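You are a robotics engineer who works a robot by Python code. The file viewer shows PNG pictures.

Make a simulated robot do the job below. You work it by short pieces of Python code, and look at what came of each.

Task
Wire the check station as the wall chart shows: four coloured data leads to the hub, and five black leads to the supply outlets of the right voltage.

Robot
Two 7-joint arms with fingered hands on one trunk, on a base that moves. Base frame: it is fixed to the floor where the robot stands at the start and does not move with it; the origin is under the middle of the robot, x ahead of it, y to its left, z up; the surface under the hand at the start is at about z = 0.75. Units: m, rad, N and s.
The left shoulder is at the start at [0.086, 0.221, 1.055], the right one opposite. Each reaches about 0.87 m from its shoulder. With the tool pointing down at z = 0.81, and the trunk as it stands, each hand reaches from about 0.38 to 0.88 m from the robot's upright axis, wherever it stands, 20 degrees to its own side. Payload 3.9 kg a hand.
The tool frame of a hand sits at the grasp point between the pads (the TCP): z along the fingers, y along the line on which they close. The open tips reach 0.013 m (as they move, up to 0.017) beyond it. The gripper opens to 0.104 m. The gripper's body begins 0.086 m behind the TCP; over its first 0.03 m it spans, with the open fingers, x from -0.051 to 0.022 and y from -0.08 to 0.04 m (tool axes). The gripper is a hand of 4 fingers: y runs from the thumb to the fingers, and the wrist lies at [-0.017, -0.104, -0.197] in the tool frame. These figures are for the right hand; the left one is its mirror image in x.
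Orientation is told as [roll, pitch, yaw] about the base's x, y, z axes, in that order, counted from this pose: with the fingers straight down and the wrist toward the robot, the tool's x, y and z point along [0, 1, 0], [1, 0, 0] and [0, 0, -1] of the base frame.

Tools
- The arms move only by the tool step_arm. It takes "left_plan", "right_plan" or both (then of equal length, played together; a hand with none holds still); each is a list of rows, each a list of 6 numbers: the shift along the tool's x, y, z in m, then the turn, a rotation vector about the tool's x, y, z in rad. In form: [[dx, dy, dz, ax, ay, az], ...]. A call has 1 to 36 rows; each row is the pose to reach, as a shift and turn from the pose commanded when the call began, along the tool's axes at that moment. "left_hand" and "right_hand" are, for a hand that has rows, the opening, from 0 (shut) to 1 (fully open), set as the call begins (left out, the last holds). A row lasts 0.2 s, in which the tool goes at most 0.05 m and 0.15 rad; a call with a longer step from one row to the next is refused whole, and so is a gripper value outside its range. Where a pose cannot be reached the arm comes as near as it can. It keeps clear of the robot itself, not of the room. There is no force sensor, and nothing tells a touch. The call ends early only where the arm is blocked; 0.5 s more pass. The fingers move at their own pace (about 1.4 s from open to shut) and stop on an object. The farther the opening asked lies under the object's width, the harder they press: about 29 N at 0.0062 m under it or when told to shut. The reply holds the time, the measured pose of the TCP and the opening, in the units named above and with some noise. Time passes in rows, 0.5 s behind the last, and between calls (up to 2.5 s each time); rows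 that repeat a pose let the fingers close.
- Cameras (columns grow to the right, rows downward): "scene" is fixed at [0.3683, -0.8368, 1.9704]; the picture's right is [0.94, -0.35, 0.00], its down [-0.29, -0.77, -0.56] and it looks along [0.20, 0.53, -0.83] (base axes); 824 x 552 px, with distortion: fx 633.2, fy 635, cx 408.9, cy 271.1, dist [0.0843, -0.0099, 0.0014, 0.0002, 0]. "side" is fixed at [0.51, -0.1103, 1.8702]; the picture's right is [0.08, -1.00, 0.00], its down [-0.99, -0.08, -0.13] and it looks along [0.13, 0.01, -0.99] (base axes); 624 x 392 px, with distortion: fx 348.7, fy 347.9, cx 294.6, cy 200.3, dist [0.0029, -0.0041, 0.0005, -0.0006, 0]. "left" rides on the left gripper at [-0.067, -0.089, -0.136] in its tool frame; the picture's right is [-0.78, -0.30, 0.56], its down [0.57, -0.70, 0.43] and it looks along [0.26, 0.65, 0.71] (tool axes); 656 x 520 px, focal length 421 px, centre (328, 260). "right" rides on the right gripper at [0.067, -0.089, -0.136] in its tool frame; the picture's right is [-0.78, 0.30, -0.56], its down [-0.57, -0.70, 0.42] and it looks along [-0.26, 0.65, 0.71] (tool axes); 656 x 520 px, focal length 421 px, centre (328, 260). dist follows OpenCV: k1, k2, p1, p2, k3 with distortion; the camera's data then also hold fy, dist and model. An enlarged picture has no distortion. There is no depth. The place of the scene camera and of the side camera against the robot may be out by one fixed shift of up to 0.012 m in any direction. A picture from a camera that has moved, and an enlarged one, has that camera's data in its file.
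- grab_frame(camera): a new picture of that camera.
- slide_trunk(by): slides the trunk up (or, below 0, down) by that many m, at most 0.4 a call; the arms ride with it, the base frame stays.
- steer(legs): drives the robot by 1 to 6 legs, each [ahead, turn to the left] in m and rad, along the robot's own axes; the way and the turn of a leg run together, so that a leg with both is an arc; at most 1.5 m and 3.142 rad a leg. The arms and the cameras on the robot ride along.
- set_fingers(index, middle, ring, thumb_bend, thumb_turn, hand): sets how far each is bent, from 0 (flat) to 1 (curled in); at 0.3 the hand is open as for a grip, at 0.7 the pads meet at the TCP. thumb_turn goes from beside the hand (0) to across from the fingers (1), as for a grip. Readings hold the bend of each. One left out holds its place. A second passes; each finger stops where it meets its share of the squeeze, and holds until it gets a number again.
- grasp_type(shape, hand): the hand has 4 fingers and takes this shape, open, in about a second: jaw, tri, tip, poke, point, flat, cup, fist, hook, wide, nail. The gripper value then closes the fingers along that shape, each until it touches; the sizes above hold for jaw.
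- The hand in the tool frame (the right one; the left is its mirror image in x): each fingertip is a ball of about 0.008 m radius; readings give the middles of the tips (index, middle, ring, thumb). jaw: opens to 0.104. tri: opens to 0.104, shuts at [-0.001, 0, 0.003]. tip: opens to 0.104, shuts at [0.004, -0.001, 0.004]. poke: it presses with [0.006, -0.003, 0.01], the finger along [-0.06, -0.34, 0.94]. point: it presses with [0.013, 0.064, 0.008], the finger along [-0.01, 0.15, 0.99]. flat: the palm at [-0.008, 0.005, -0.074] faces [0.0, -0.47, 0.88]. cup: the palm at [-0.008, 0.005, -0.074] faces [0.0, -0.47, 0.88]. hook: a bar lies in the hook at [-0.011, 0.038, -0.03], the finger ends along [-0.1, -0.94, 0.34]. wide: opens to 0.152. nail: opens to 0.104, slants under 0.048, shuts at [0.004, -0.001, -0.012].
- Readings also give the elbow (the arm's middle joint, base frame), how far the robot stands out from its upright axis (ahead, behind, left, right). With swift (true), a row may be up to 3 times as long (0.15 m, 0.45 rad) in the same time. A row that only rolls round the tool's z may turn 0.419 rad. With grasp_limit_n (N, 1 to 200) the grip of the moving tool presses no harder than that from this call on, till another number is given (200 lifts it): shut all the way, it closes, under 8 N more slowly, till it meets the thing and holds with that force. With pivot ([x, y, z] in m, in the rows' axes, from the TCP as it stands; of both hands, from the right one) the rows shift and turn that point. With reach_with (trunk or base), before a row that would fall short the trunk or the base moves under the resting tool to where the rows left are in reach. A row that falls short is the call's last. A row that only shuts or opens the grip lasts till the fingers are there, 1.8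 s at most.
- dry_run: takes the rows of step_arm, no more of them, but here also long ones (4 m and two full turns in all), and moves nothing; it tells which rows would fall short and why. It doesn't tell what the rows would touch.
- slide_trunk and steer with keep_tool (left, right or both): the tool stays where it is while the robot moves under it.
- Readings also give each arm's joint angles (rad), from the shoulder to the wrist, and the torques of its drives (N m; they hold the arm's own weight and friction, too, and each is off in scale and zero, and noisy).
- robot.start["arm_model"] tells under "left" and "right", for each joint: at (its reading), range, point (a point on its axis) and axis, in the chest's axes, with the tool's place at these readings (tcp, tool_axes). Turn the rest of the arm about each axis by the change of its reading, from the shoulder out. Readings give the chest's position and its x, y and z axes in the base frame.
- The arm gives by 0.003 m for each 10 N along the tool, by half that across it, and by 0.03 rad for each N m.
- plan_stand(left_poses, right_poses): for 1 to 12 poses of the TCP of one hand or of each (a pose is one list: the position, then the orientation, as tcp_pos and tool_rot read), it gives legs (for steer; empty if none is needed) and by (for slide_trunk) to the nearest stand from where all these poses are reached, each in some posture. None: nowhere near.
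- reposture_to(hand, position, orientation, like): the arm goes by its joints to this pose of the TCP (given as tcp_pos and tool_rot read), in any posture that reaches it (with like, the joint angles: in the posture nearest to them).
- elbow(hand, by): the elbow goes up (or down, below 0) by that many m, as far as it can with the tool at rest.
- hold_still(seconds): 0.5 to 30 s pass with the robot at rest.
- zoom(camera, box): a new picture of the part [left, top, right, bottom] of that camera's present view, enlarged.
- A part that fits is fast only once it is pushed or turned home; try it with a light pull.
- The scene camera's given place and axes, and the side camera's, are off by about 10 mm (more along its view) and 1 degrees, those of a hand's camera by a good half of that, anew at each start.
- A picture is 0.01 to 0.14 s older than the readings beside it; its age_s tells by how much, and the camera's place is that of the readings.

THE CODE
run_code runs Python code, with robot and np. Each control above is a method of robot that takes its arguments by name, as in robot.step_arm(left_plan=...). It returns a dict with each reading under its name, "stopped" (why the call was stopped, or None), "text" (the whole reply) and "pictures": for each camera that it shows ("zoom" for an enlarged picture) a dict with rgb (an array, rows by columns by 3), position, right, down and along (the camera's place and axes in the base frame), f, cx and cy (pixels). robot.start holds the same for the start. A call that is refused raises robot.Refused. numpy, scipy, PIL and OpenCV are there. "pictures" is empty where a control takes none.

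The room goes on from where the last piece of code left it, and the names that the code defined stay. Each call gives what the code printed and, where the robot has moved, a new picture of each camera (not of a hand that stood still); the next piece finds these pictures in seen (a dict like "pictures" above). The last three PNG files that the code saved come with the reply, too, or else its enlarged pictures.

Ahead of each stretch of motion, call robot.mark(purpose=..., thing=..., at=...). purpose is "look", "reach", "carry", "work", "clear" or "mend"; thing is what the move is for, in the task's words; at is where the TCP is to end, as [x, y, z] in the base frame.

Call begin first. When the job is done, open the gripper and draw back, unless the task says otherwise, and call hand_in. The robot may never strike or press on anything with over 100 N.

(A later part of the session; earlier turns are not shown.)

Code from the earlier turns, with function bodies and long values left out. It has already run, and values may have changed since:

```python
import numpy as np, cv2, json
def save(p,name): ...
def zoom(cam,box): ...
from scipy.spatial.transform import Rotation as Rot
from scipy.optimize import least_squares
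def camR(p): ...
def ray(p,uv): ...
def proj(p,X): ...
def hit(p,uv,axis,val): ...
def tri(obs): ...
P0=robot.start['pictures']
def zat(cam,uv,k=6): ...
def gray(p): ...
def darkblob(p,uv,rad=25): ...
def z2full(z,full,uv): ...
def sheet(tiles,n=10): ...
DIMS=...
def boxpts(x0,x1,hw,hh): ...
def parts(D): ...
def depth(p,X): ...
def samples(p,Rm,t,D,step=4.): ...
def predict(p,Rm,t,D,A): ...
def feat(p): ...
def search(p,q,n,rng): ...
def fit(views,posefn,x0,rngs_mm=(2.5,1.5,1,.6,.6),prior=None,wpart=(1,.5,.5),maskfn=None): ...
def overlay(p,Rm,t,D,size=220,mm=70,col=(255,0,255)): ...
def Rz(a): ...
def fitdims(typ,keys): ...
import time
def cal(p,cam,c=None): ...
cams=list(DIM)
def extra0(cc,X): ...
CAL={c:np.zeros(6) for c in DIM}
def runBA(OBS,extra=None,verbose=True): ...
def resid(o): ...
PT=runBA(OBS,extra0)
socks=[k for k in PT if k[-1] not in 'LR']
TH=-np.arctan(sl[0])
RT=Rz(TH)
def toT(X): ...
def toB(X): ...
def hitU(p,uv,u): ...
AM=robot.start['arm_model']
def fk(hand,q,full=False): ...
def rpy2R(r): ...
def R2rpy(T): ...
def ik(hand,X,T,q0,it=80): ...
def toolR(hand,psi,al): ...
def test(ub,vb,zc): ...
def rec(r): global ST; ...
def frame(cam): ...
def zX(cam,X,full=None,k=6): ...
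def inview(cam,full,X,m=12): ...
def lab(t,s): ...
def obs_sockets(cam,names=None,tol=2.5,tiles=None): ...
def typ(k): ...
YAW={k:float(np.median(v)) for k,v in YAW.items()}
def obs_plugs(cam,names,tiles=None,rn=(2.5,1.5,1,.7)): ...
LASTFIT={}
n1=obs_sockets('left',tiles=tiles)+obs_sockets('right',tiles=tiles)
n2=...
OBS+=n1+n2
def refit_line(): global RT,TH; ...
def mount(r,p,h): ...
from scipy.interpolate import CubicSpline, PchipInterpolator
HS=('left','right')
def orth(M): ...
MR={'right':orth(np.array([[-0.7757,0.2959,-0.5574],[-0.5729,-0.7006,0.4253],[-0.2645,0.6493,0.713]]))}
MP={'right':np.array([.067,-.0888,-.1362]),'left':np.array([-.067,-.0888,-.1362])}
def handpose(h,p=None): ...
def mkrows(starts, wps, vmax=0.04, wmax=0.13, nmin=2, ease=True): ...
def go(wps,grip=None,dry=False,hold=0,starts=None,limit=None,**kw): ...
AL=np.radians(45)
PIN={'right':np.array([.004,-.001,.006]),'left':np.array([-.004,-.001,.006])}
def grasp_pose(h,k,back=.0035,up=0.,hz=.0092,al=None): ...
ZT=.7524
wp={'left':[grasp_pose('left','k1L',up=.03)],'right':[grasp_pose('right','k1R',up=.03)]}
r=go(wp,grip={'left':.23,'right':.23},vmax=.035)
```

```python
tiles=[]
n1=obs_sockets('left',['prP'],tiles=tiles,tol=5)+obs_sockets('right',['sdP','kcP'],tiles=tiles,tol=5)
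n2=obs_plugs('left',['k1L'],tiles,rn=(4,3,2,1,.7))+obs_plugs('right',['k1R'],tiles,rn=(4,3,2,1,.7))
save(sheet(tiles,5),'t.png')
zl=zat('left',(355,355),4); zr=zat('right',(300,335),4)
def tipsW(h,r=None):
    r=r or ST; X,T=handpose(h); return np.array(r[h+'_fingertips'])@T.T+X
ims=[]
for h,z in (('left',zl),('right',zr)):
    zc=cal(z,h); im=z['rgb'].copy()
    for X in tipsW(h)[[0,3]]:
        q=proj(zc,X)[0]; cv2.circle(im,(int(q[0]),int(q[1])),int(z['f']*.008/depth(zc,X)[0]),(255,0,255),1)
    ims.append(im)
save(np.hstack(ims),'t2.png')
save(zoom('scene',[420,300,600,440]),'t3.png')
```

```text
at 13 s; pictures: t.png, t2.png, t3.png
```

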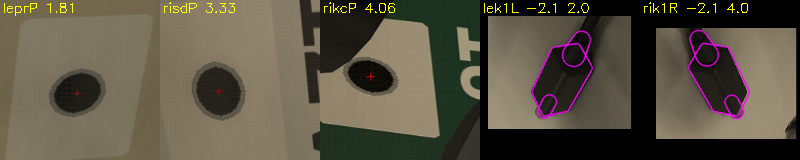

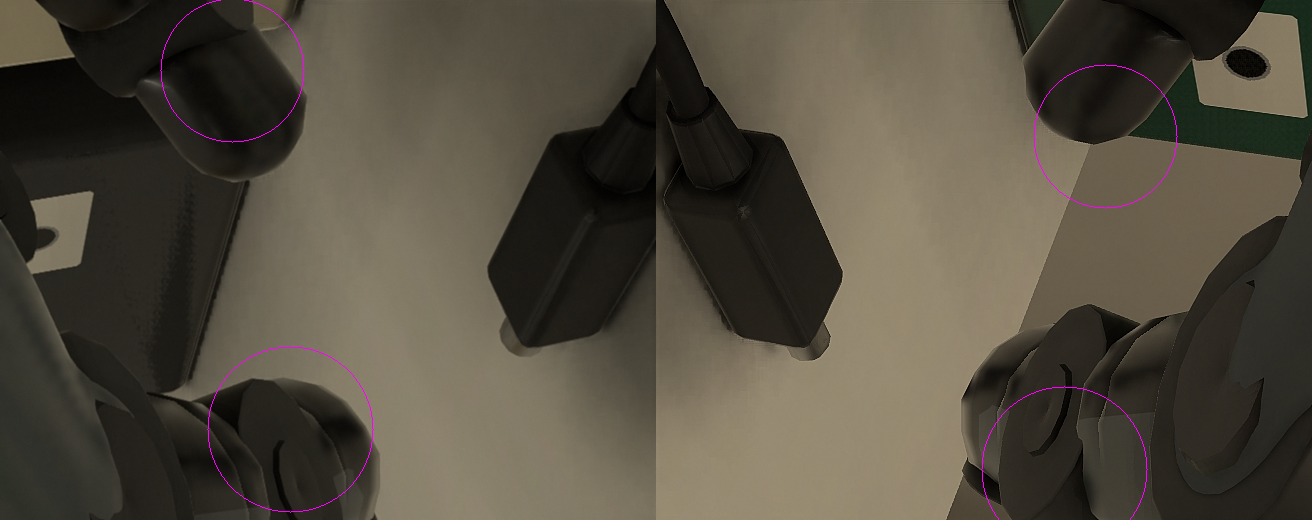

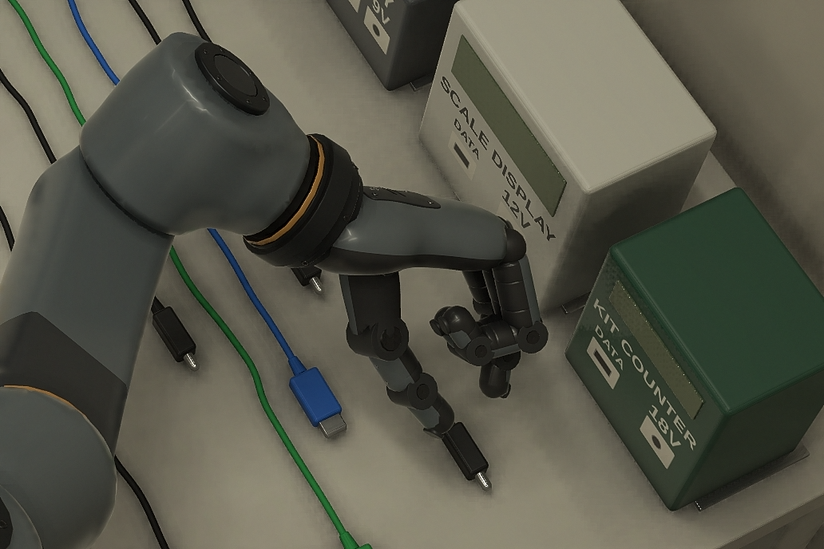

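```python
from scipy.sparse import lil_matrix
TIPOBS=[]  # (hand, cam, z, uv, tip in tool frame, hand pose)
for h,z,uvs in (('left',zl,[(235,110),(297,461)]),('right',zr,[(439,72),(387,404)])):
    for i,uv in zip((0,3),uvs): TIPOBS.append((h,h,z,np.array(uv,float),np.array(ST[h+'_fingertips'][i]),handpose(h)))
for h,uvs in (('left',[(310,247)]),('right',[(348,222),(275,498)])):
    pass
OBS=[o for o in OBS if o[1] not in('rL',)]+n1+n2
VIEW={}
def vkey(c,z): return (c,)+tuple(np.round(z['position'],4))
def runBA2(sv=(.0003,.0006),verbose=True):
    from collections import Counter
    global ZT
    cnt=Counter(o[1] for o in OBS); names=[k for k in cnt if cnt[k]>=2]; ob=[o for o in OBS if o[1] in names]
    vk=sorted({vkey(c,z) for c,k,z,uv in ob if c in HS}); nv=len(vk)
    X0=np.array([PT[k] for k in names])
    x0=np.hstack([CAL[c] for c in cams]+[X0.ravel(),np.zeros(6*nv)]); nX=24+X0.size
    ci=np.array([cams.index(o[0]) for o in ob]);ni=np.array([names.index(o[1]) for o in ob]);vi=np.array([vk.index(vkey(o[0],o[2])) if o[0] in HS else nv for o in ob])
    Rs=np.array([camR(o[2]) for o in ob]);Ps=np.array([o[2]['position'] for o in ob]);nuv=np.array([(o[3]-[o[2]['cx'],o[2]['cy']])/o[2]['f'] for o in ob])
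    d0=np.einsum('nij,nj->ni',Rs,X0[ni]-Ps)[:,2:]; sg=np.array([[.00015 if o[1] in socks else .0003] for o in ob])
    si=[names.index(k) for k in socks]; pi_=[i for i,k in enumerate(names) if k not in socks]; hh=np.array([.0055 if names[i][0]=='k' else .00415 for i in pi_])
    tc=np.array([cams.index(t[1]) for t in TIPOBS]); tv=np.array([camR(t[2])@(t[5][0]+t[5][1]@t[4]-t[2]['position']) for t in TIPOBS]); tn=np.array([(t[3]-[t[2]['cx'],t[2]['cy']])/t[2]['f'] for t in TIPOBS])
    def res(x):
        cc=x[:24].reshape(4,6);X=x[24:nX].reshape(-1,3);V=np.vstack([x[nX:].reshape(-1,6),np.zeros(6)])
        c=cc[ci]+V[vi]
        v=np.einsum('nij,nj->ni',Rs,X[ni]-Ps)-c[:,:3]; v=Rot.from_rotvec(c[:,3:]).inv().apply(v)
        r=((v[:,:2]/v[:,2:]-nuv)*d0/sg).ravel(); r=r/(1+(r/3)**2)**.25
        v=Rot.from_rotvec(cc[tc,3:]).inv().apply(tv-cc[tc,:3]); rt=((v[:,:2]/v[:,2:]-tn)*tv[:,2:]/.0009).ravel()
        pr=[cc[i]/(np.array([.005]*3+[.008]*3) if c in HS else np.array([.01,.01,.015]+[.015]*3)) for i,c in enumerate(cams)]
        A=X[si]; ln=A[:,0]-np.polyval(np.polyfit(A[:,1],A[:,0],1),A[:,1]); zs=X[pi_,2]-hh
        return np.hstack([r,rt]+pr+[(V[:-1]/np.array([sv[0]]*3+[sv[1]]*3)).ravel(),ln/.0001,(A[:,2]-A[:,2].mean())/.0001,(zs-zs.mean())/.0003])
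    s=least_squares(res,x0,x_scale='jac',method='lm')
    for i,c in enumerate(cams): CAL[c]=s.x[6*i:6*i+6]
    X=s.x[24:nX].reshape(-1,3); PT.update(zip(names,X)); ZT=float((X[pi_,2]-hh).mean())
    VIEW.clear(); VIEW.update(zip(vk,s.x[nX:].reshape(-1,6)))
    n=2*len(ob)
    if verbose:
        print('cost',s.cost,'rms',np.sqrt(np.mean(s.fun[:n]**2)),'tips mm',s.fun[n:n+2*len(TIPOBS)]*.9,'ZT',ZT); print(CAL)
        for k,v in VIEW.items(): print(k[0],np.array(k[1:]),np.round(v*1000,2))
        print([(o[0],o[1],round(float(np.abs(r).max()),1)) for o,r in zip(ob,s.fun[:n].reshape(-1,2)) if np.abs(r).max()>2.5])
    refit_line()
t0=time.time();runBA2();print(time.time()-t0)
for k,v in PT.items(): print(k,toT(v))
```

```text
cost 46.14492994729411 rms 0.4668102523250406 tips mm [-1.2584 -0.5821 -1.3801  0.4771 -1.6244  0.6482 -0.5425 -0.6128] ZT 0.75223500898344
{'left': array([-0.0006, -0.0063, -0.0008,  0.0025,  0.0023, -0.005 ]), 'right': array([ 0.0006,  0.0058, -0.0021, -0.0041,  0.0003,  0.0084]), 'scene': array([-0.0003,  0.0136, -0.0133,  0.0221,  0.0118,  0.0032]), 'side': array([ 0.0075,  0.0013, -0.0019,  0.0045,  0.0019,  0.0058])}
left [0.4835 0.1335 1.1747] [-0.3  -0.01 -0.3   0.   -0.36 -0.47]
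left [0.605  0.025  1.1754] [ 0.35  0.18  0.26 -0.15  0.37  0.34]
left [0.6367 0.027  0.8501] [ 0.24 -0.19  0.04  0.15  0.2   0.05]
right [ 0.4594 -0.138   1.1921] [-0.34  0.08  0.07 -0.1  -0.62 -0.27]
right [ 0.5998 -0.2473  1.19  ] [ 0.17 -0.2   0.02  0.26  0.35  0.25]
right [ 0.6686 -0.3154  0.8508] [ 0.42  0.14 -0.1  -0.18  0.44  0.05]
[('side', 'h1', 2.9)]
TH 5.418847386859465 u 0.7992775758572426 2.5837125895662554e-05 z 0.7920744140287062 2.3321979621488626e-05
1.2521288394927979
scD [0.7993 0.2685 0.7921]
scP [0.7993 0.2206 0.7921]
prD [0.7992 0.1337 0.7921]
prP [0.7993 0.0858 0.7921]
h1 [ 0.7992 -0.0031  0.7921]
h2 [ 0.7993 -0.0342  0.7921]
h3 [ 0.7993 -0.0652  0.7921]
h4 [ 0.7993 -0.0961  0.7921]
hP [ 0.7993 -0.127   0.7921]
p12 [ 0.7993 -0.1829  0.7921]
p24 [ 0.7993 -0.2138  0.7921]
p5 [ 0.7993 -0.2448  0.7921]
p18 [ 0.7993 -0.2758  0.7921]
p9 [ 0.7993 -0.3067  0.7921]
sdD [ 0.7993 -0.3956  0.7921]
sdP [ 0.7993 -0.4435  0.792 ]
kcD [ 0.7993 -0.5305  0.7921]
kcP [ 0.7993 -0.5783  0.792 ]
k1L [0.7222 0.1131 0.7576]
k1R [ 0.7227 -0.5299  0.7578]
k2R [ 0.7015 -0.3971  0.7578]
bL [0.6691 0.1734 0.7565]
bR [ 0.6692 -0.4698  0.7564]
gL [0.6443 0.0786 0.7564]
gR [ 0.6444 -0.5643  0.7564]
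k3L [0.588  0.2359 0.7577]
k3R [ 0.6196 -0.4064  0.7577]
k4L [0.5704 0.073  0.7576]
k4R [ 0.5585 -0.5699  0.7576]
k5R [ 0.5387 -0.4205  0.7576]
yR [ 0.5035 -0.5778  0.7567]
rR [ 0.4651 -0.4008  0.7565]
k2L [0.6887 0.2457 0.7577]
rL [0.4652 0.2453 0.7568]
k5L [0.5348 0.2224 0.7577]
yL [0.5039 0.0658 0.7564]
at 13 s; pictures: none, as the robot has not moved
```

```python
z=zoom('scene',[420,300,600,440]); zc=cal(z,'scene'); X,T=handpose('right')
def inTool(p,uv,X,T,ax,val):
    o,d=ray(p,uv); o=T.T@(o-X); d=T.T@d; return o+d*(val-o[ax])/d[ax]
for n,uv,xx in (('mcp',(515,237),-.047),('pip',(535,338),-.046),('dip',(483,350),-.042),('tip',(447,320),-.03),('thIP',(422,388),-.01),('thMCP',(392,338),-.012),('idx',(495,383),.0075)): print(n,inTool(zc,uv,X,T,0,xx))
def pinch(h,w):
    s=1 if h=='right' else -1
    I=np.array([s*(.0070+.035*(w-.005)),w/2+.008-.0012,.0048]); Tb=np.array([s*.0003,-w/2-.008-.0012,.0033]); return I,Tb
def pinchR(h,I,Tb):
    y=(I-Tb)/np.linalg.norm(I-Tb); z=np.array([0,0,1.])-y*y[2]; z/=np.linalg.norm(z); return np.stack([np.cross(y,z),y,z],1)
for w in (.011,.0165):
  for a in (35,40,45,50):
    I,Tb=pinch('right',w); T2=toolR('right',0,np.radians(a))@pinchR('right',I,Tb).T; c=(I+Tb)/2
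    print(w,a,'cam',T2@(MP['right']-c),'pip',T2@(np.array([-.038,.036,-.035])-c),'dip',T2@(np.array([-.034,.012,-.036])-c),'wrist',T2@(np.array([-.017,-.104,-.197])-c))
save(zoom('scene',[325,160,425,250]),'t.png'); save(zoom('side',[195,145,285,225]),'t2.png')
```

```text
mcp [-0.047   0.0259 -0.0904]
pip [-0.046   0.0213 -0.0377]
dip [-0.042  -0.0049 -0.042 ]
tip [-0.03   -0.0132 -0.0584]
thIP [-0.01   -0.0281 -0.0216]
thMCP [-0.012  -0.0362 -0.0536]
idx [0.0075 0.0176 0.0027]
0.011 35 cam [-0.1462 -0.0766  0.0641] pip [0.0175 0.0236 0.0616] dip [0.0096 0.0013 0.0558] wrist [-0.1163 -0.1154  0.1568]
0.011 40 cam [-0.1512 -0.0766  0.0511] pip [0.0121 0.0236 0.0629] dip [0.0047 0.0013 0.0564] wrist [-0.1295 -0.1154  0.146 ]
0.011 45 cam [-0.1551 -0.0766  0.0377] pip [0.0066 0.0236 0.0637] dip [-0.0002  0.0013  0.0566] wrist [-0.1418 -0.1154  0.1342]
0.011 50 cam [-0.1578 -0.0766  0.0241] pip [0.001  0.0236 0.064 ] dip [-0.0052  0.0013  0.0564] wrist [-0.1529 -0.1154  0.1213]
0.0165 35 cam [-0.1444 -0.0783  0.066 ] pip [0.0169 0.0256 0.061 ] dip [0.0095 0.003  0.0558] wrist [-0.1138 -0.1138  0.1597]
0.0165 40 cam [-0.1496 -0.0783  0.0532] pip [0.0115 0.0256 0.0622] dip [0.0046 0.003  0.0564] wrist [-0.1273 -0.1138  0.1492]
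0.0165 45 cam [-0.1536 -0.0783  0.0399] pip [0.0061 0.0256 0.063 ] dip [-0.0003  0.003   0.0566] wrist [-0.1398 -0.1138  0.1376]
0.0165 50 cam [-0.1565 -0.0783  0.0264] pip [0.0006 0.0256 0.0633] dip [-0.0052  0.003   0.0563] wrist [-0.1513 -0.1138  0.1249]
at 13 s; pictures: t.png, t2.png
```

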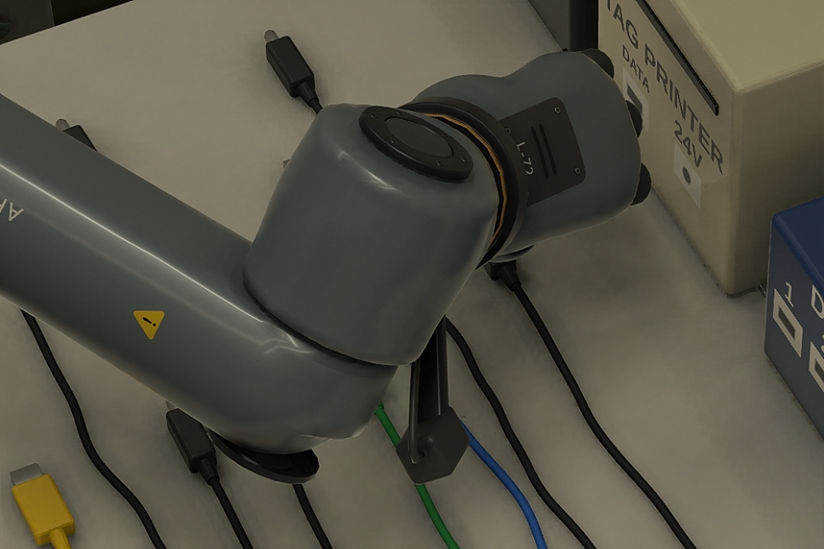

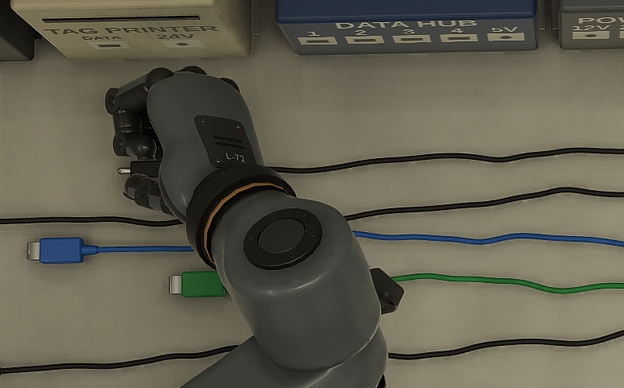

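```python
def ballfit(zc,X,a0,a1,r=.008):
    q=proj(zc,X)[0]; d=np.linalg.norm(X-zc['position']); rp=zc['f']*r/depth(zc,X)[0]; an=np.radians(np.linspace(a0,a1,50)); N=np.stack([np.cos(an),np.sin(an)],1); sc=rp/8
    for rm in (2.5,1.5,.8,.5):
        tg,st=search(zc,q+N*rp,N,rm*sc); w=np.clip(st/.3,0,1)
        q=least_squares(lambda c:w*(((tg-c)*N).sum(1)-rp),q,loss='cauchy',f_scale=.25*sc).x
    o,dd=ray(zc,q); return o+dd*((X-o)@dd),q,rp
ARC={'left':[(-10,140),(-80,20)],'right':[(40,190),(160,260)]}
def see_tips(h,show=None):
    X,T=handpose(h); tp=np.array(ST[h+'_fingertips'])[[0,3]]; W=tp@T.T+X; full=frame(h); z=zX(h,W.mean(0),full,4); zc=cal(z,h); out=[]; im=z['rgb'].copy()
    for w,(a0,a1) in zip(W,ARC[h]):
        Xb,q,rp=ballfit(zc,w,a0,a1); out.append(T.T@(Xb-X)); cv2.ellipse(im,(int(q[0]),int(q[1])),(int(rp),int(rp)),0,a0,a1,(255,0,255),1)
    print(h,'tips seen',out[0],out[1],'read',tp[0],tp[1])
    if show is not None: show.append(cv2.resize(im,(328,260),interpolation=cv2.INTER_AREA))
    return out
def see_plug(h,k,show=None,extra=()):
    full=frame(h); z=zX(h,PT[k],full,3.5); zc=cal(z,h); D=DIMS[typ(k)]; zz=ZT+D['H']/2
    vs=[zc]+[cal(zX(c,PT[k]),c) for c in extra]
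    pf=lambda x,vi:(Rz(x[2]),np.array([x[0],x[1],zz]),D)
    x,e=fit(vs,pf,[PT[k][0],PT[k][1],YAW[k]],rngs_mm=(2.5,1.5,1,.6,.4),wpart=(1,.3,.5))
    print(k,'shift mm',toT(np.array([x[0],x[1],zz])-PT[k])*1000,'yaw',np.degrees(x[2]-TH),'was',np.degrees(YAW[k]-TH),'e',e)
    if show is not None:
        for v in vs: show.append(cv2.copyMakeBorder(overlay(v,*pf(x,0),size=260,mm=55),0,0,34,34,0))
    return np.array([x[0],x[1],zz]),x[2]
sh=[]
tp={h:see_tips(h,sh) for h in HS}
m={k:see_plug(h,k,sh) for h,k in zip(HS,('k1L','k1R'))}
save(sheet(sh,4),'t.png')
```

```text
left tips seen [-0.0084  0.0185  0.0049] [-0.0012 -0.021   0.0047] read [-0.0077  0.0191  0.0042] [-0.0003 -0.0203  0.0039]
right tips seen [0.0067 0.0187 0.0041] [-0.0008 -0.0212  0.0027] read [0.0075 0.0177 0.0053] [ 0.0005 -0.0199  0.0026]
k1L shift mm [0.1235 0.8357 0.1442] yaw 90.1296368325294 was 90.50897979206722 e 0.07014612309020701
k1R shift mm [-0.5332  0.845  -0.0208] yaw -90.37845272528799 was -89.39629559516494 e 0.10520435301134311
at 13 s; pictures: t.png
```

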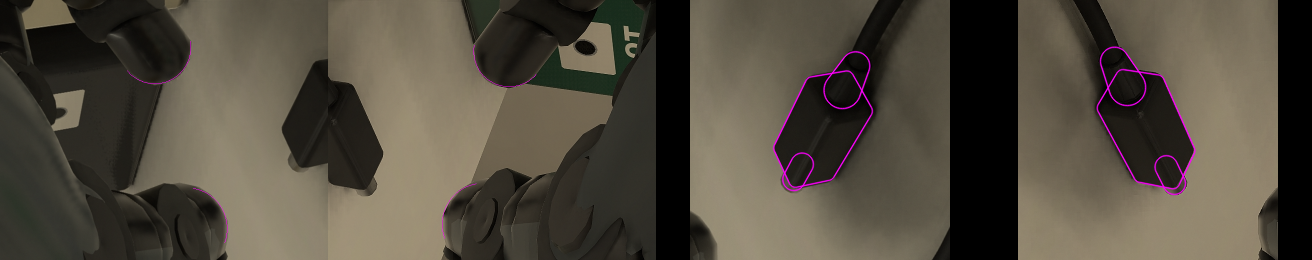

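```python
AL=np.radians(44)
TOFF={'left':np.array([-.0008,-.0002,.0007]),'right':np.array([-.001,-.0002,-.0007])}
def pinch(h,w):
    s=1 if h=='right' else -1
    I=np.array([s*(.0070+.035*(w-.005)),w/2+.008-.0010,.0045]); Tb=np.array([s*.0003,-w/2-.008-.0010,.0036]); return I+TOFF[h],Tb+TOFF[h]
def grasp_pose(h,Xp,yaw,t,back=.005,up=0.,hz=.009,al=None):
    I,Tb=pinch(h,DIMS[t]['W']); T=toolR(h,yaw,AL if al is None else al)@pinchR(h,I,Tb).T; n=np.array([np.cos(yaw),np.sin(yaw),0])
    c=Xp-n*back; c[2]=ZT+hz+up
    return c-T@((I+Tb)/2),T
for k in m: PT[k],YAW[k]=m[k]
PT['k1L'][1]-=.0005;PT['k1R'][1]-=.0005
ks=dict(left='k1L',right='k1R')
wp={h:[grasp_pose(h,PT[k],YAW[k],'B',up=.016),grasp_pose(h,PT[k],YAW[k],'B')] for h,k in ks.items()}
robot.mark(purpose='reach',thing='black lead for the scanner (9V)',at=wp['right'][-1][0].tolist())
r=go(wp,vmax=.012)
for h in HS: print(toT(tipsW(h)[[0,3]])-toT(PT[ks[h]]))
sh=[];tp={h:see_tips(h,sh) for h in HS}
save(sheet(sh,2),'t.png')
```

```text
left 4 rows; err mm [ 1.86 -1.05 -0.41] deg [-0.49 -0.05  0.22] w 0.0244 tips [-0.0077, 0.0191, 0.0042] [0.0006, -0.02, 0.0031]
right 4 rows; err mm [-0.35  0.32  0.33] deg [-0.17 -0.3   0.42] w 0.023 tips [0.0072, 0.0194, 0.0042] [-0.001, -0.0206, 0.0024]
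[[ 0.0223 -0.0054  0.0053]
 [-0.0177 -0.0067  0.0041]]
[[ 0.0208  0.0046  0.0044]
 [-0.02    0.0063  0.0032]]
left tips seen [-0.0085  0.0187  0.0048] [ 0.0001 -0.0215  0.004 ] read [-0.0077  0.0191  0.0042] [ 0.0006 -0.02    0.0031]
right tips seen [0.0068 0.0195 0.004 ] [-0.0014 -0.021   0.0024] read [0.0072 0.0194 0.0042] [-0.001  -0.0206  0.0024]
at 14 s; pictures: scene, right, left, side, t.png
```

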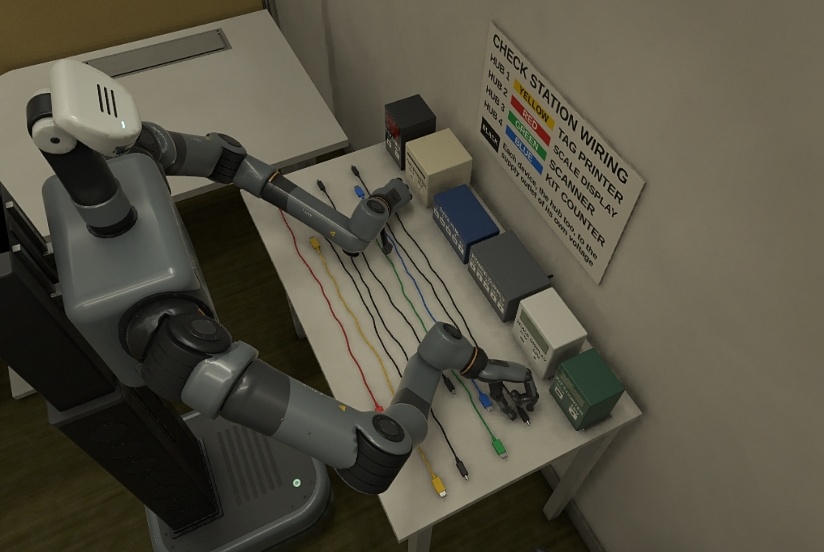

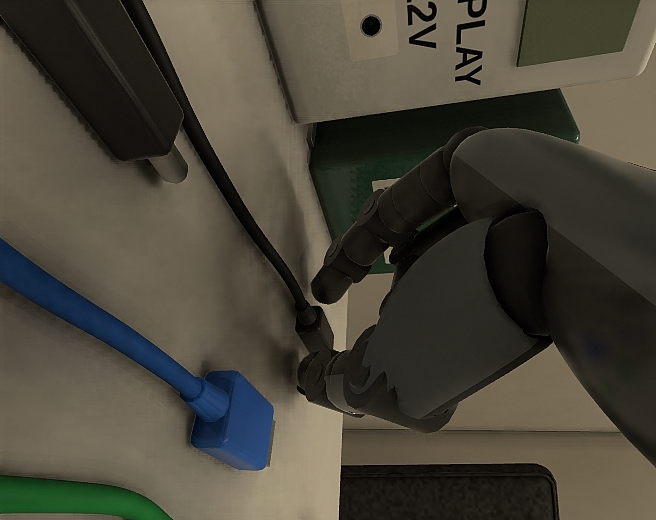

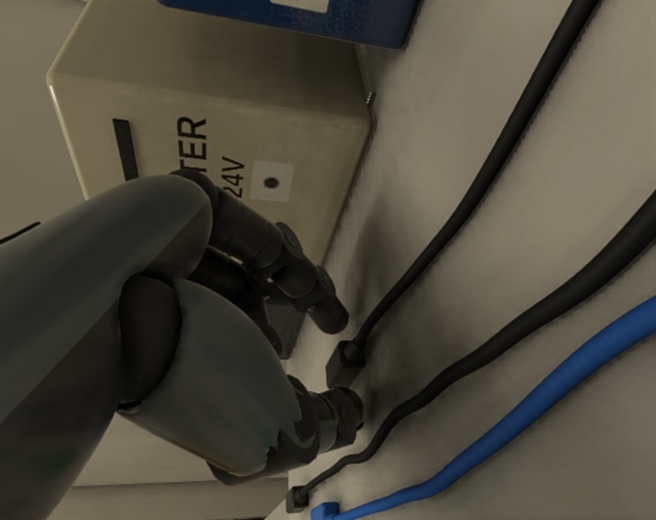

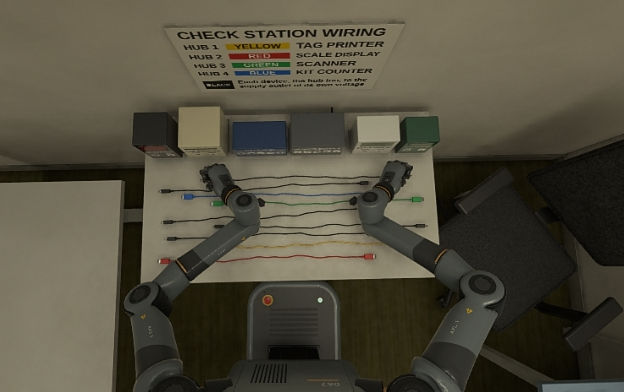

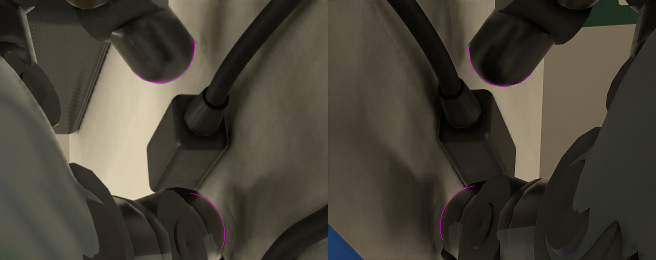

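```python
sh=[]
for h,k in ks.items():
    Xp,yw=see_plug(h,k,sh); X,T=handpose(h)
    print(h,(toT(np.array(tp[h])@T.T+X)-toT(Xp))*1000)
save(sheet(sh,2),'t.png')
```

```text
k1L shift mm [ 0.0102 -4.6526  0.    ] yaw 88.5855450959463 was 90.1296368325294 e 0.20263217452302598
left [[ 22.1156  -0.9303   4.2727]
 [-18.9124  -1.9989   2.8006]]
k1R shift mm [-0.2526  1.7543  0.    ] yaw -90.08079268360478 was -90.37845272528799 e 0.0839197607857749
right [[ 20.9665   2.7279   4.8009]
 [-20.284    4.3355   3.3158]]
at 14 s; pictures: t.png
```

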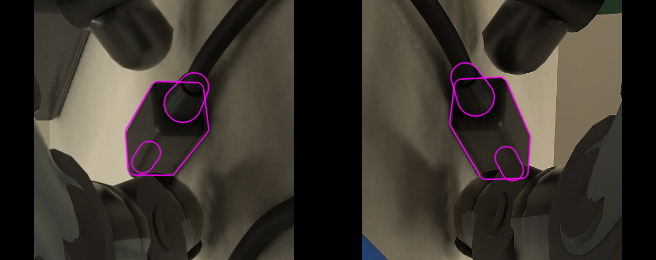

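```python
def see_plug(h,k,show=None,extra=(),sg=.001):
    full=frame(h); z=zX(h,PT[k],full,3.5); zc=cal(z,h); D=DIMS[typ(k)]; zz=ZT+D['H']/2
    vs=[zc]+[cal(zX(c,PT[k]),c) for c in extra]; x0=np.array([PT[k][0],PT[k][1],zz,YAW[k]])
    pf=lambda x,vi:(Rz(x[3]),x[:3],D)
    x,e=fit(vs,pf,x0,rngs_mm=(2.5,1.5,1,.6,.4),wpart=(1,.3,.5),prior=lambda x:(x-x0)/np.array([sg]*3+[.03])*.25)
    print(k,'shift mm',toT(x[:3]-x0[:3])*1000,'yaw',round(np.degrees(x[3]-TH),1),'was',round(np.degrees(YAW[k]-TH),1),'e',round(e,2))
    if show is not None:
        for v in vs: show.append(cv2.copyMakeBorder(overlay(v,*pf(x,0),size=260,mm=45),0,0,34,34,0))
    return x[:3],x[3]
sh=[]
for h,k in ks.items():
    Xp,yw=see_plug(h,k,sh); X,T=handpose(h)
    print(h,(toT(np.array(tp[h])@T.T+X)-toT(Xp))*1000, 'reading-cam',toT(ST[h+'_tcp_pos']-X)*1000)
save(sheet(sh,2),'t.png')
```

```text
k1L shift mm [ 2.7505  2.4251 -1.7768] yaw 90.4 was 90.1 e 0.05
left [[ 19.3752  -8.008    6.0495]
 [-21.6528  -9.0767   4.5774]] reading-cam [-1.2991  1.4302 -1.3133]
k1R shift mm [ 0.9822 -0.9452 -0.6206] yaw -90.8 was -90.4 e 0.08
right [[ 19.7317   5.4274   5.4215]
 [-21.5188   7.035    3.9364]] reading-cam [ 0.2585 -0.1984 -0.449 ]
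at 14 s; pictures: t.png
```

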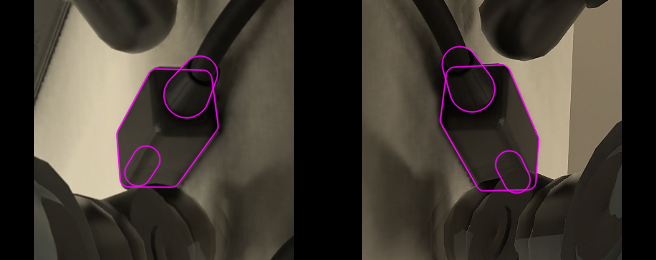

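```python
CMD={h:wp[h][-1] for h in HS}; HIST={h:[] for h in HS}
def go(wps,grip=None,dry=False,hold=0,limit=None,quiet=False,**kw):
    rows=mkrows({h:CMD[h] for h in wps},wps,**kw); args={}
    for h in rows:
        rr=rows[h].tolist(); args[h+'_plan']=rr+[rr[-1]]*hold
    if dry: r=robot.dry_run(**args); print(len(rr),'rows;',r['text'].split('\n')[0]); return r
    for h,g in (grip or {}).items(): args[h+'_hand']=float(g)
    if limit: args['grasp_limit_n']=limit
    r=rec(robot.step_arm(**args))
    for h in rows:
        CMD[h]=wps[h][-1]; X,T=handpose(h); Xg,Tg=CMD[h]; X2,T2=np.array(r[h+'_tcp_pos']),rpy2R(r[h+'_tool_rot'])
        HIST[h].append((CMD[h],(X,T),(X2,T2),r[h+'_joint angles'],r['chest position'],r['chest axes']))
        print(h,len(rr),'rows; cam-cmd',np.round(toT(X-Xg)*1000,1),'tcp-cmd',np.round(toT(X2-Xg)*1000,1),'deg',np.round(np.degrees(toT(Rot.from_matrix(T@Tg.T).as_rotvec())),2),'w',r[h+'_width'],'tips',r[h+'_fingertips'][0],r[h+'_fingertips'][3])
    return r
def sh_(h,d,base=None): X,T=base or CMD[h]; return (X+toB(np.array(d)/1000.),T)
robot.mark(purpose='reach',thing='black lead for the scanner (9V)',at=CMD['right'][0].tolist())
r=go({h:[sh_(h,[0,0,-1])] for h in HS},grip={h:0 for h in HS},nmin=1,hold=2)
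zl=zat('left',(340,355),4); zr=zat('right',(315,335),4); save(np.hstack([zl['rgb'],zr['rgb']]),'t.png')
```

```text
left 1 rows; cam-cmd [ 2.6 -1.  -0.4] tcp-cmd [ 2.2 -1.5 -1.2] deg [-0.15 -0.27  0.18] w 0.0035 tips [-0.0072, 0.0108, 0.005] [0.0011, -0.0135, 0.0033]
right 1 rows; cam-cmd [1.4 0.3 1.2] tcp-cmd [1.7 0.3 0.5] deg [-0.12 -0.51  0.28] w 0.007 tips [0.0081, 0.0085, 0.0039] [-0.0035, -0.0112, 0.0022]
at 16 s; pictures: scene, right, left, side, t.png
```

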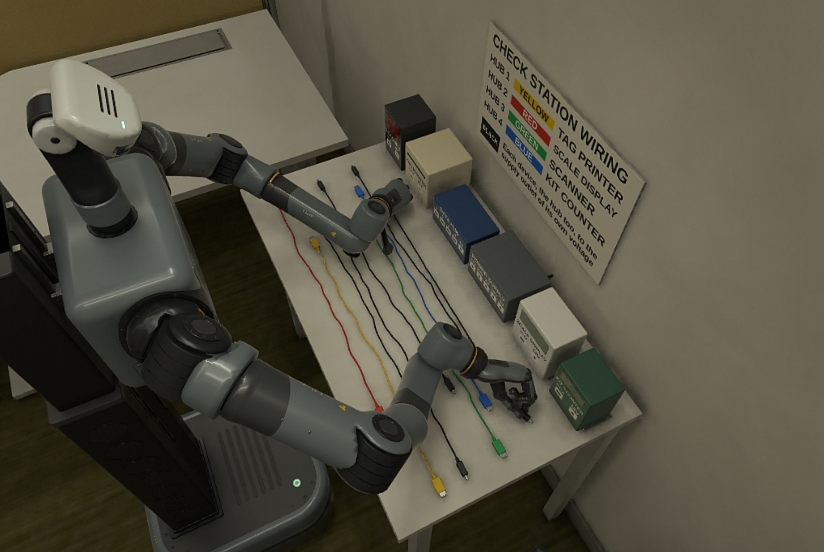

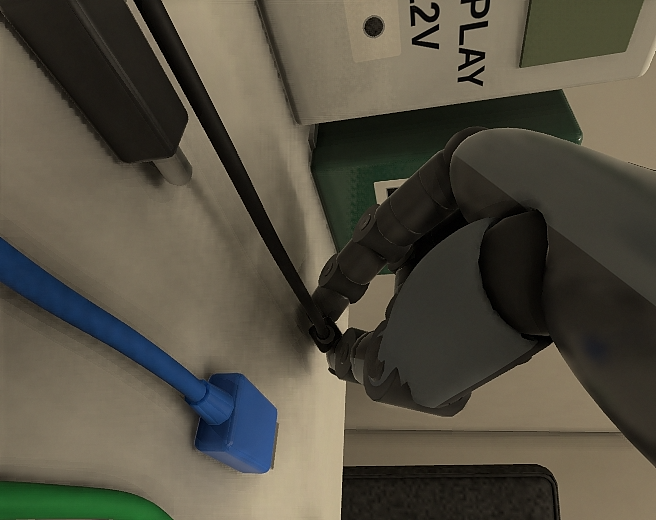

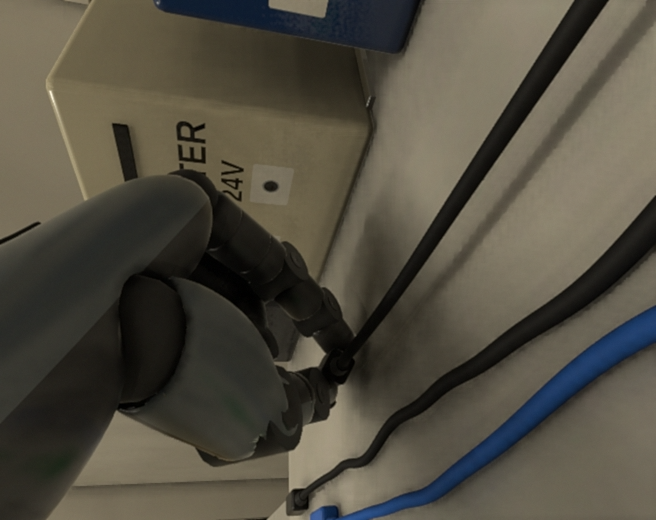

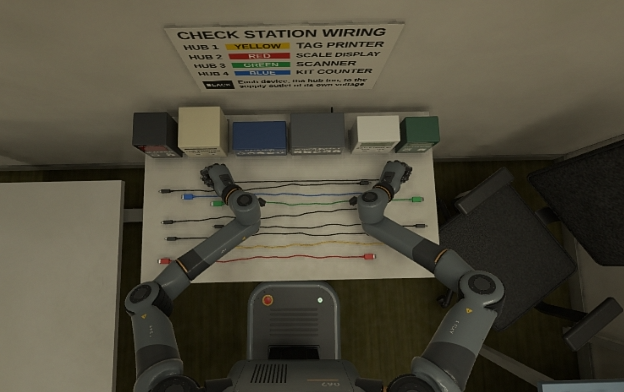

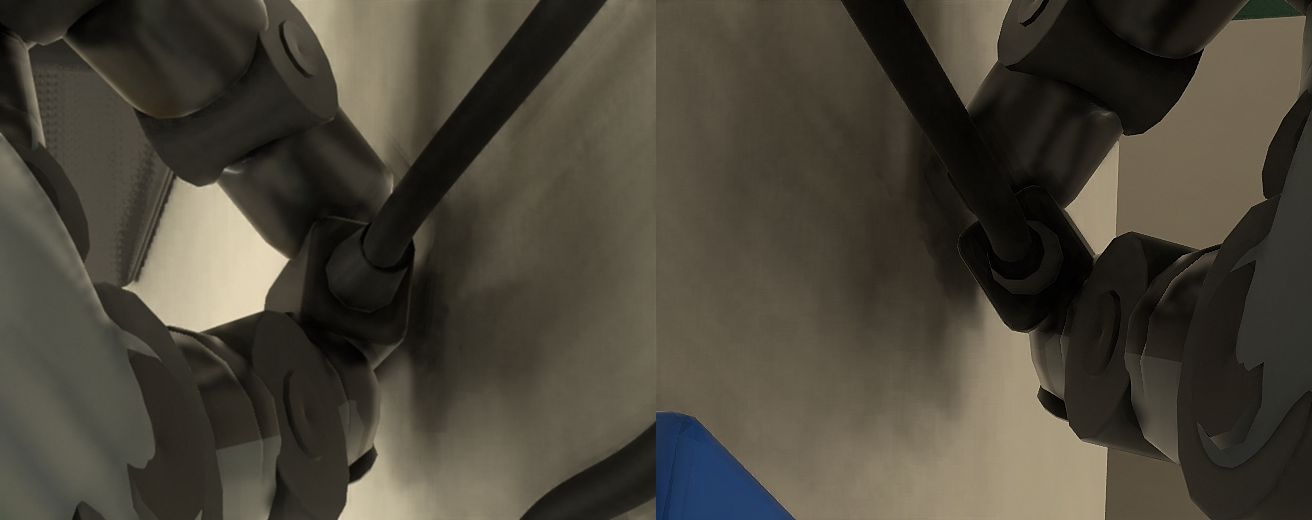

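```python
a=zX('scene',PT['k1R']);b=zX('side',PT['k1R']);c=zX('side',PT['k1L'])
def big(z,X,cam,mm=80,size=440):
    p=cal(z,cam); c=proj(p,X)[0]; sc=p['f']/depth(p,X)[0]/1000; k=size/(mm*sc)
    M=np.array([[k,0,size/2-k*c[0]],[0,k,size/2-k*c[1]]]); im=cv2.warpAffine(p['rgb'],M,(size,size),flags=cv2.INTER_CUBIC); return (255*(im/255.)**.7).astype(np.uint8)
save(np.hstack([big(a,PT['k1R'],'scene'),big(b,PT['k1R'],'side'),big(c,PT['k1L'],'side')]),'t.png')
print(ST['text'])
```

```text
clock: 15.5
left_tcp_pos: [0.711, 0.175, 0.7657]
left_tool_rot: [0.743, -0.202, 0.26]
left_width: 0.0035
left_shape: tip
left_bend: [0.65, 0.93, 0.95, 0.67, 1.0]
left_fingertips: [[-0.0072, 0.0108, 0.005], [0.0112, -0.0037, -0.0463], [0.0301, -0.0073, -0.0544], [0.0011, -0.0135, 0.0033]]
left_joint angles: [0.56, 0.635, -1.103, 1.447, -0.237, -1.545, 1.103]
left_joint torques: [12.83, 2.92, 4.91, 2.11, -0.11, -0.17, 0.02]
left_elbow: [0.3478, 0.2313, 0.9809]
right_tcp_pos: [0.7705, -0.4533, 0.7652]
right_tool_rot: [-0.749, -0.202, -0.065]
right_width: 0.007
right_shape: tip
right_bend: [0.69, 0.94, 0.96, 0.67, 1.0]
right_fingertips: [[0.0081, 0.0085, 0.0039], [-0.011, -0.0028, -0.0477], [-0.0298, -0.0075, -0.056], [-0.0035, -0.0112, 0.0022]]
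right_joint angles: [0.869, 0.953, -1.585, 1.532, 0.068, -1.374, 1.395]
right_joint torques: [11.47, 5.32, 5.9, 1.09, -0.52, -0.51, -0.01]
right_elbow: [0.4369, -0.537, 1.0783]
left joints allow a turn about the tool's z of: [2.618, -1.396]
right joints allow a turn about the tool's z of: [1.571, -2.443]
trunk travel left (down, up): [-0.63, 0.31]
robot x, y, heading: [0.1319, -0.1471, 0.07]
stands out: [0.651, 0.237, 0.433, 0.489]
chest position: [0.1299, -0.1439, 1.1775]
chest axes: [[0.9973, 0.0729, 0.0005], [-0.0729, 0.9973, 0.0001], [-0.0005, -0.0002, 1.0]]
at 17 s; pictures: t.png
```

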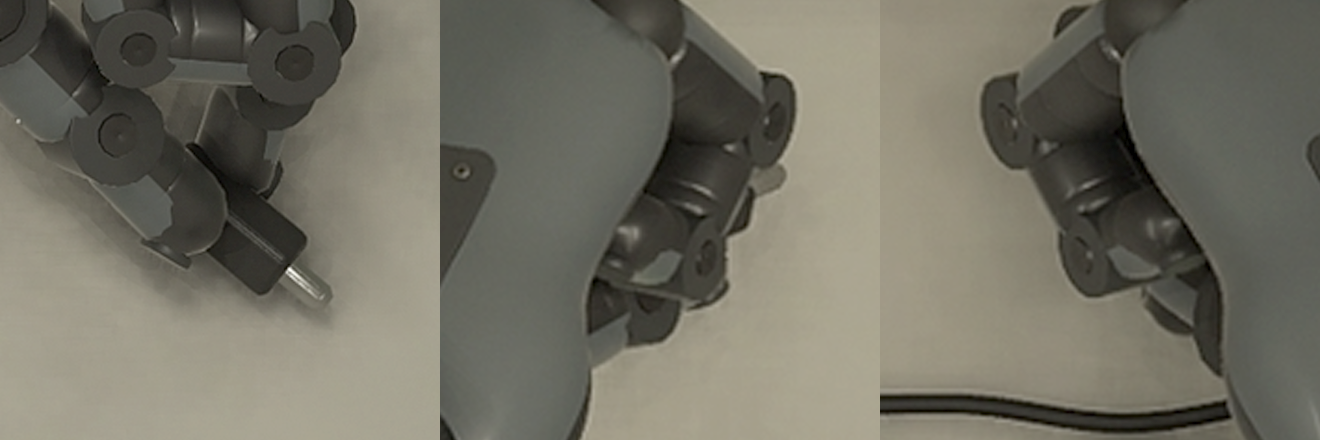

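```python
robot.mark(purpose='mend',thing='black lead for the scanner (9V)',at=(CMD['right'][0]+[0,0,.025]).tolist())
def hov(h,k,up):
    T=toolR(h,YAW[k],AL); s=1 if h=='right' else -1; n=np.array([np.cos(YAW[k]),np.sin(YAW[k]),0]); c=PT[k]-n*.004; c[2]=ZT+.009+up
    return c-T@np.array([s*.007,-.001,.004]),T
wp={h:[CMD[h],sh_(h,[0,0,.5]),sh_(h,[0,0,12]),hov(h,ks[h],.025)] for h in HS}
r=go(wp,grip={h:.26 for h in HS},vmax=.012)
r=rec(robot.set_fingers(index=.61,thumb_bend=.61,thumb_turn=.93,hand='right')); print(r['right_bend'],r['right_fingertips'],r['right_width'],r['right_shape'])
```

```text
left 6 rows; cam-cmd [ 0.7 -0.9 -3.4] tcp-cmd [ 0.3 -1.6 -3.3] deg [-0.13 -0.12  0.23] w 0.0267 tips [-0.0094, 0.0205, 0.0037] [-0.0002, -0.0227, 0.0023]
right 6 rows; cam-cmd [ 1.9  1.3 -0.5] tcp-cmd [ 1.   1.  -0.4] deg [-0.18 -0.57 -0.04] w 0.0281 tips [0.0091, 0.0199, 0.0042] [0.0, -0.0221, 0.0035]
[0.61, 0.93, 0.95, 0.62, 0.95] [[0.0086, 0.0194, 0.0039], [-0.011, -0.003, -0.0461], [-0.0292, -0.0071, -0.0539], [0.0085, -0.0221, 0.0039]] 0.0268 fingers
at 20 s; pictures: scene, right, left, side
```

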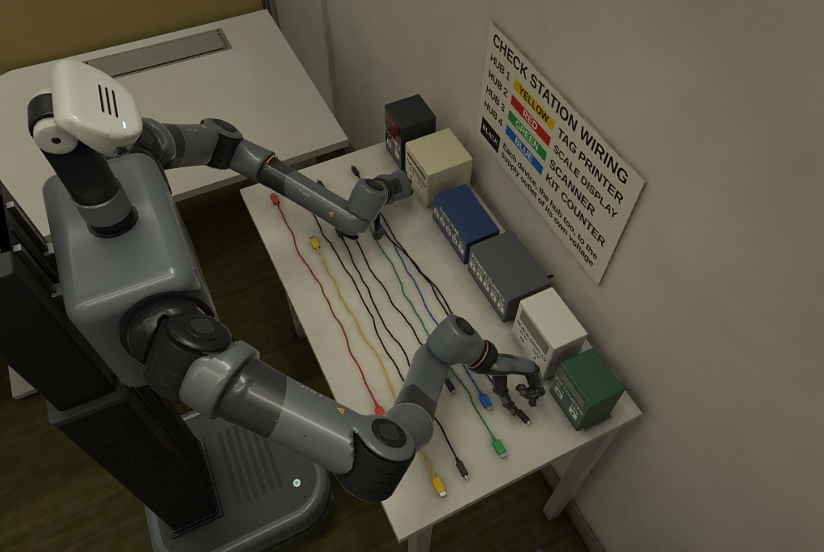

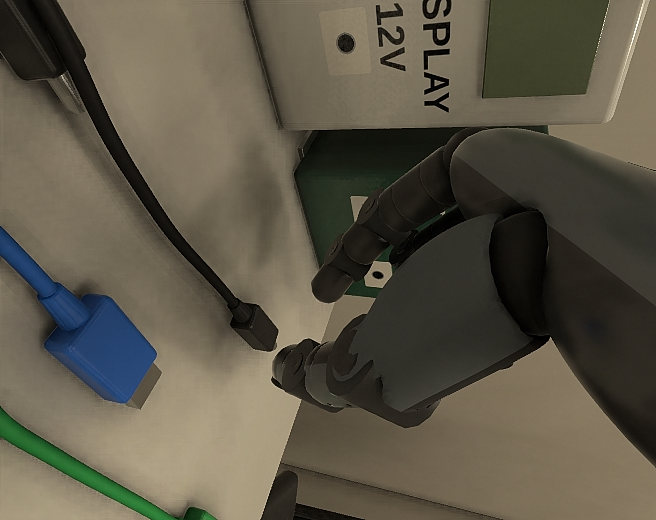

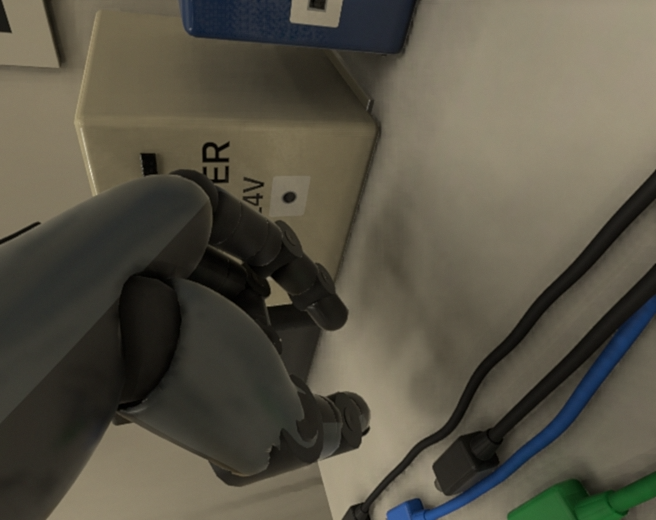

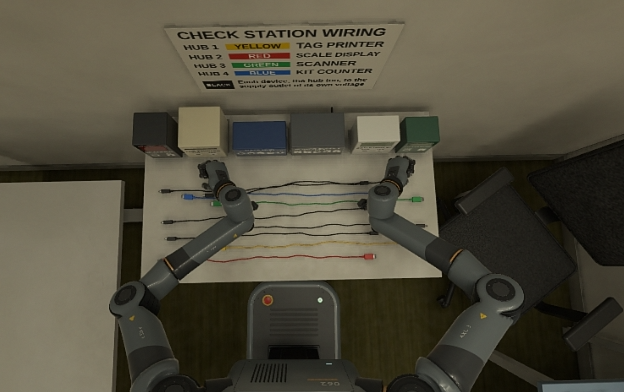

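```python
fl=frame('left'); fr=frame('right')
PT['k1L']=hit(cal(fl,'left'),(466,463),2,ZT+.0055); PT['k1R']=hit(cal(fr,'right'),(255,327),2,ZT+.0055)
YAW['k1R']=TH+np.radians(-75); YAW['k1L']=TH+np.radians(92)
print(toT(PT['k1L']),toT(PT['k1R']))
sh=[]
m={'k1L':see_plug('left','k1L',sh,sg=.003),'k1R':see_plug('right','k1R',sh,extra=['scene'],sg=.003)}
for k in m: print(k,toT(m[k][0]))
save(sheet(sh,3),'t.png')
save(zoom('side',[150,150,450,240]),'t2.png')
save(zoom('left',[340,360,600,520]),'t3.png')
```

```text
[0.6703 0.0991 0.7577] [ 0.7216 -0.5298  0.7577]
k1L shift mm [-0.3318 -0.3253  1.6151] yaw 90.0 was 92.0 e 0.13
k1R shift mm [ 0.0969 -1.2095 -0.1811] yaw -78.9 was -75.0 e 0.38
k1L [0.67   0.0987 0.7594]
k1R [ 0.7217 -0.531   0.7576]
at 20 s; pictures: t.png, t2.png, t3.png
```

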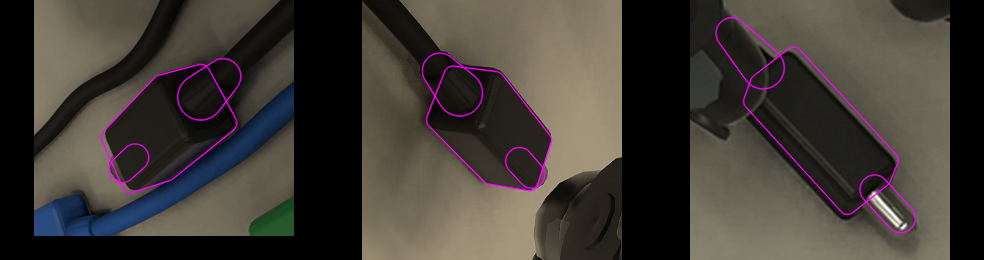

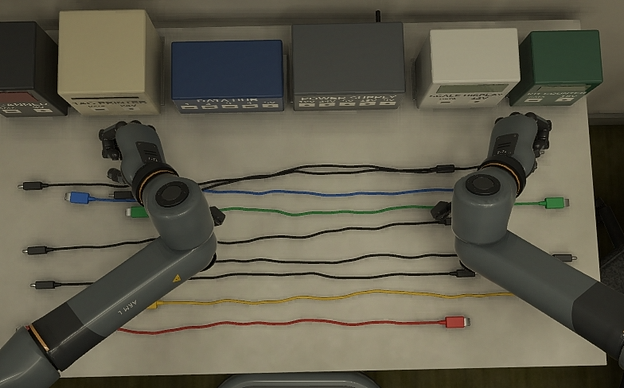

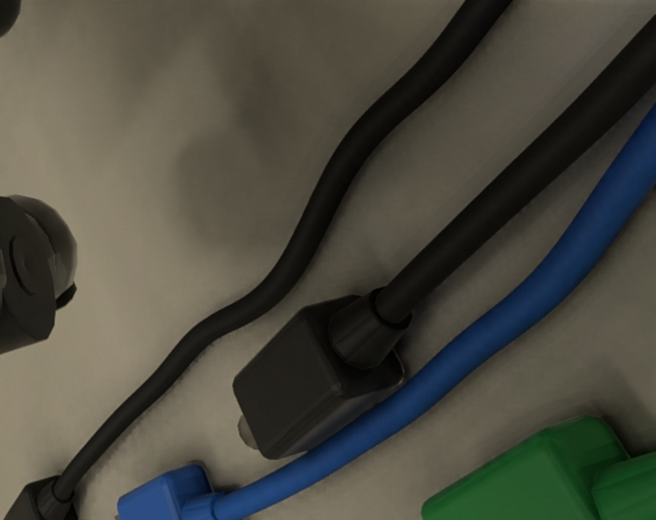

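```python
PT['k1L']=m['k1L'][0]
a=zX('side',PT['k1L']); b=zX('scene',PT['k1L']); c=zX('left',PT['k1L'],k=3.5)
def Rypr(y,p,r): return Rot.from_euler('ZYX',[y,p,r]).as_matrix()
vs=[cal(c,'left')]
best=[]
for r0 in (-.6,-.3,0,.3,.6):
    x0=np.hstack([PT['k1L'],YAW['k1L'],0,r0]); pf=lambda x,vi:(Rypr(*x[3:]),x[:3],DIMS['B'])
    x,e=fit(vs,pf,x0,prior=lambda x:(x-x0)/np.array([.003]*3+[.2,.1,.3])*.25,wpart=(1,.2,.5)); best.append((e,x)); print(round(e,3),toT(x[:3]),np.degrees(x[3:]-[TH,0,0]))
x=min(best,key=lambda a:a[0])[1]
save(np.hstack([big(a,PT['k1L'],'side'),big(b,PT['k1L'],'scene'),overlay(vs[0],*pf(x,0),size=440,mm=45)]),'t.png')
```

```text
0.138 [0.6711 0.1037 0.7571] [ 89.2842  -5.632  -41.8429]
0.117 [0.6686 0.0928 0.7627] [86.871   6.7864 -3.3611]
0.174 [0.6699 0.0981 0.7593] [89.5266  2.5624  1.5993]
0.136 [0.6703 0.0998 0.7582] [89.5801  0.8978  3.6543]
0.143 [0.6706 0.1009 0.7575] [89.7589  0.0868  5.1549]
at 20 s; pictures: t.png
```

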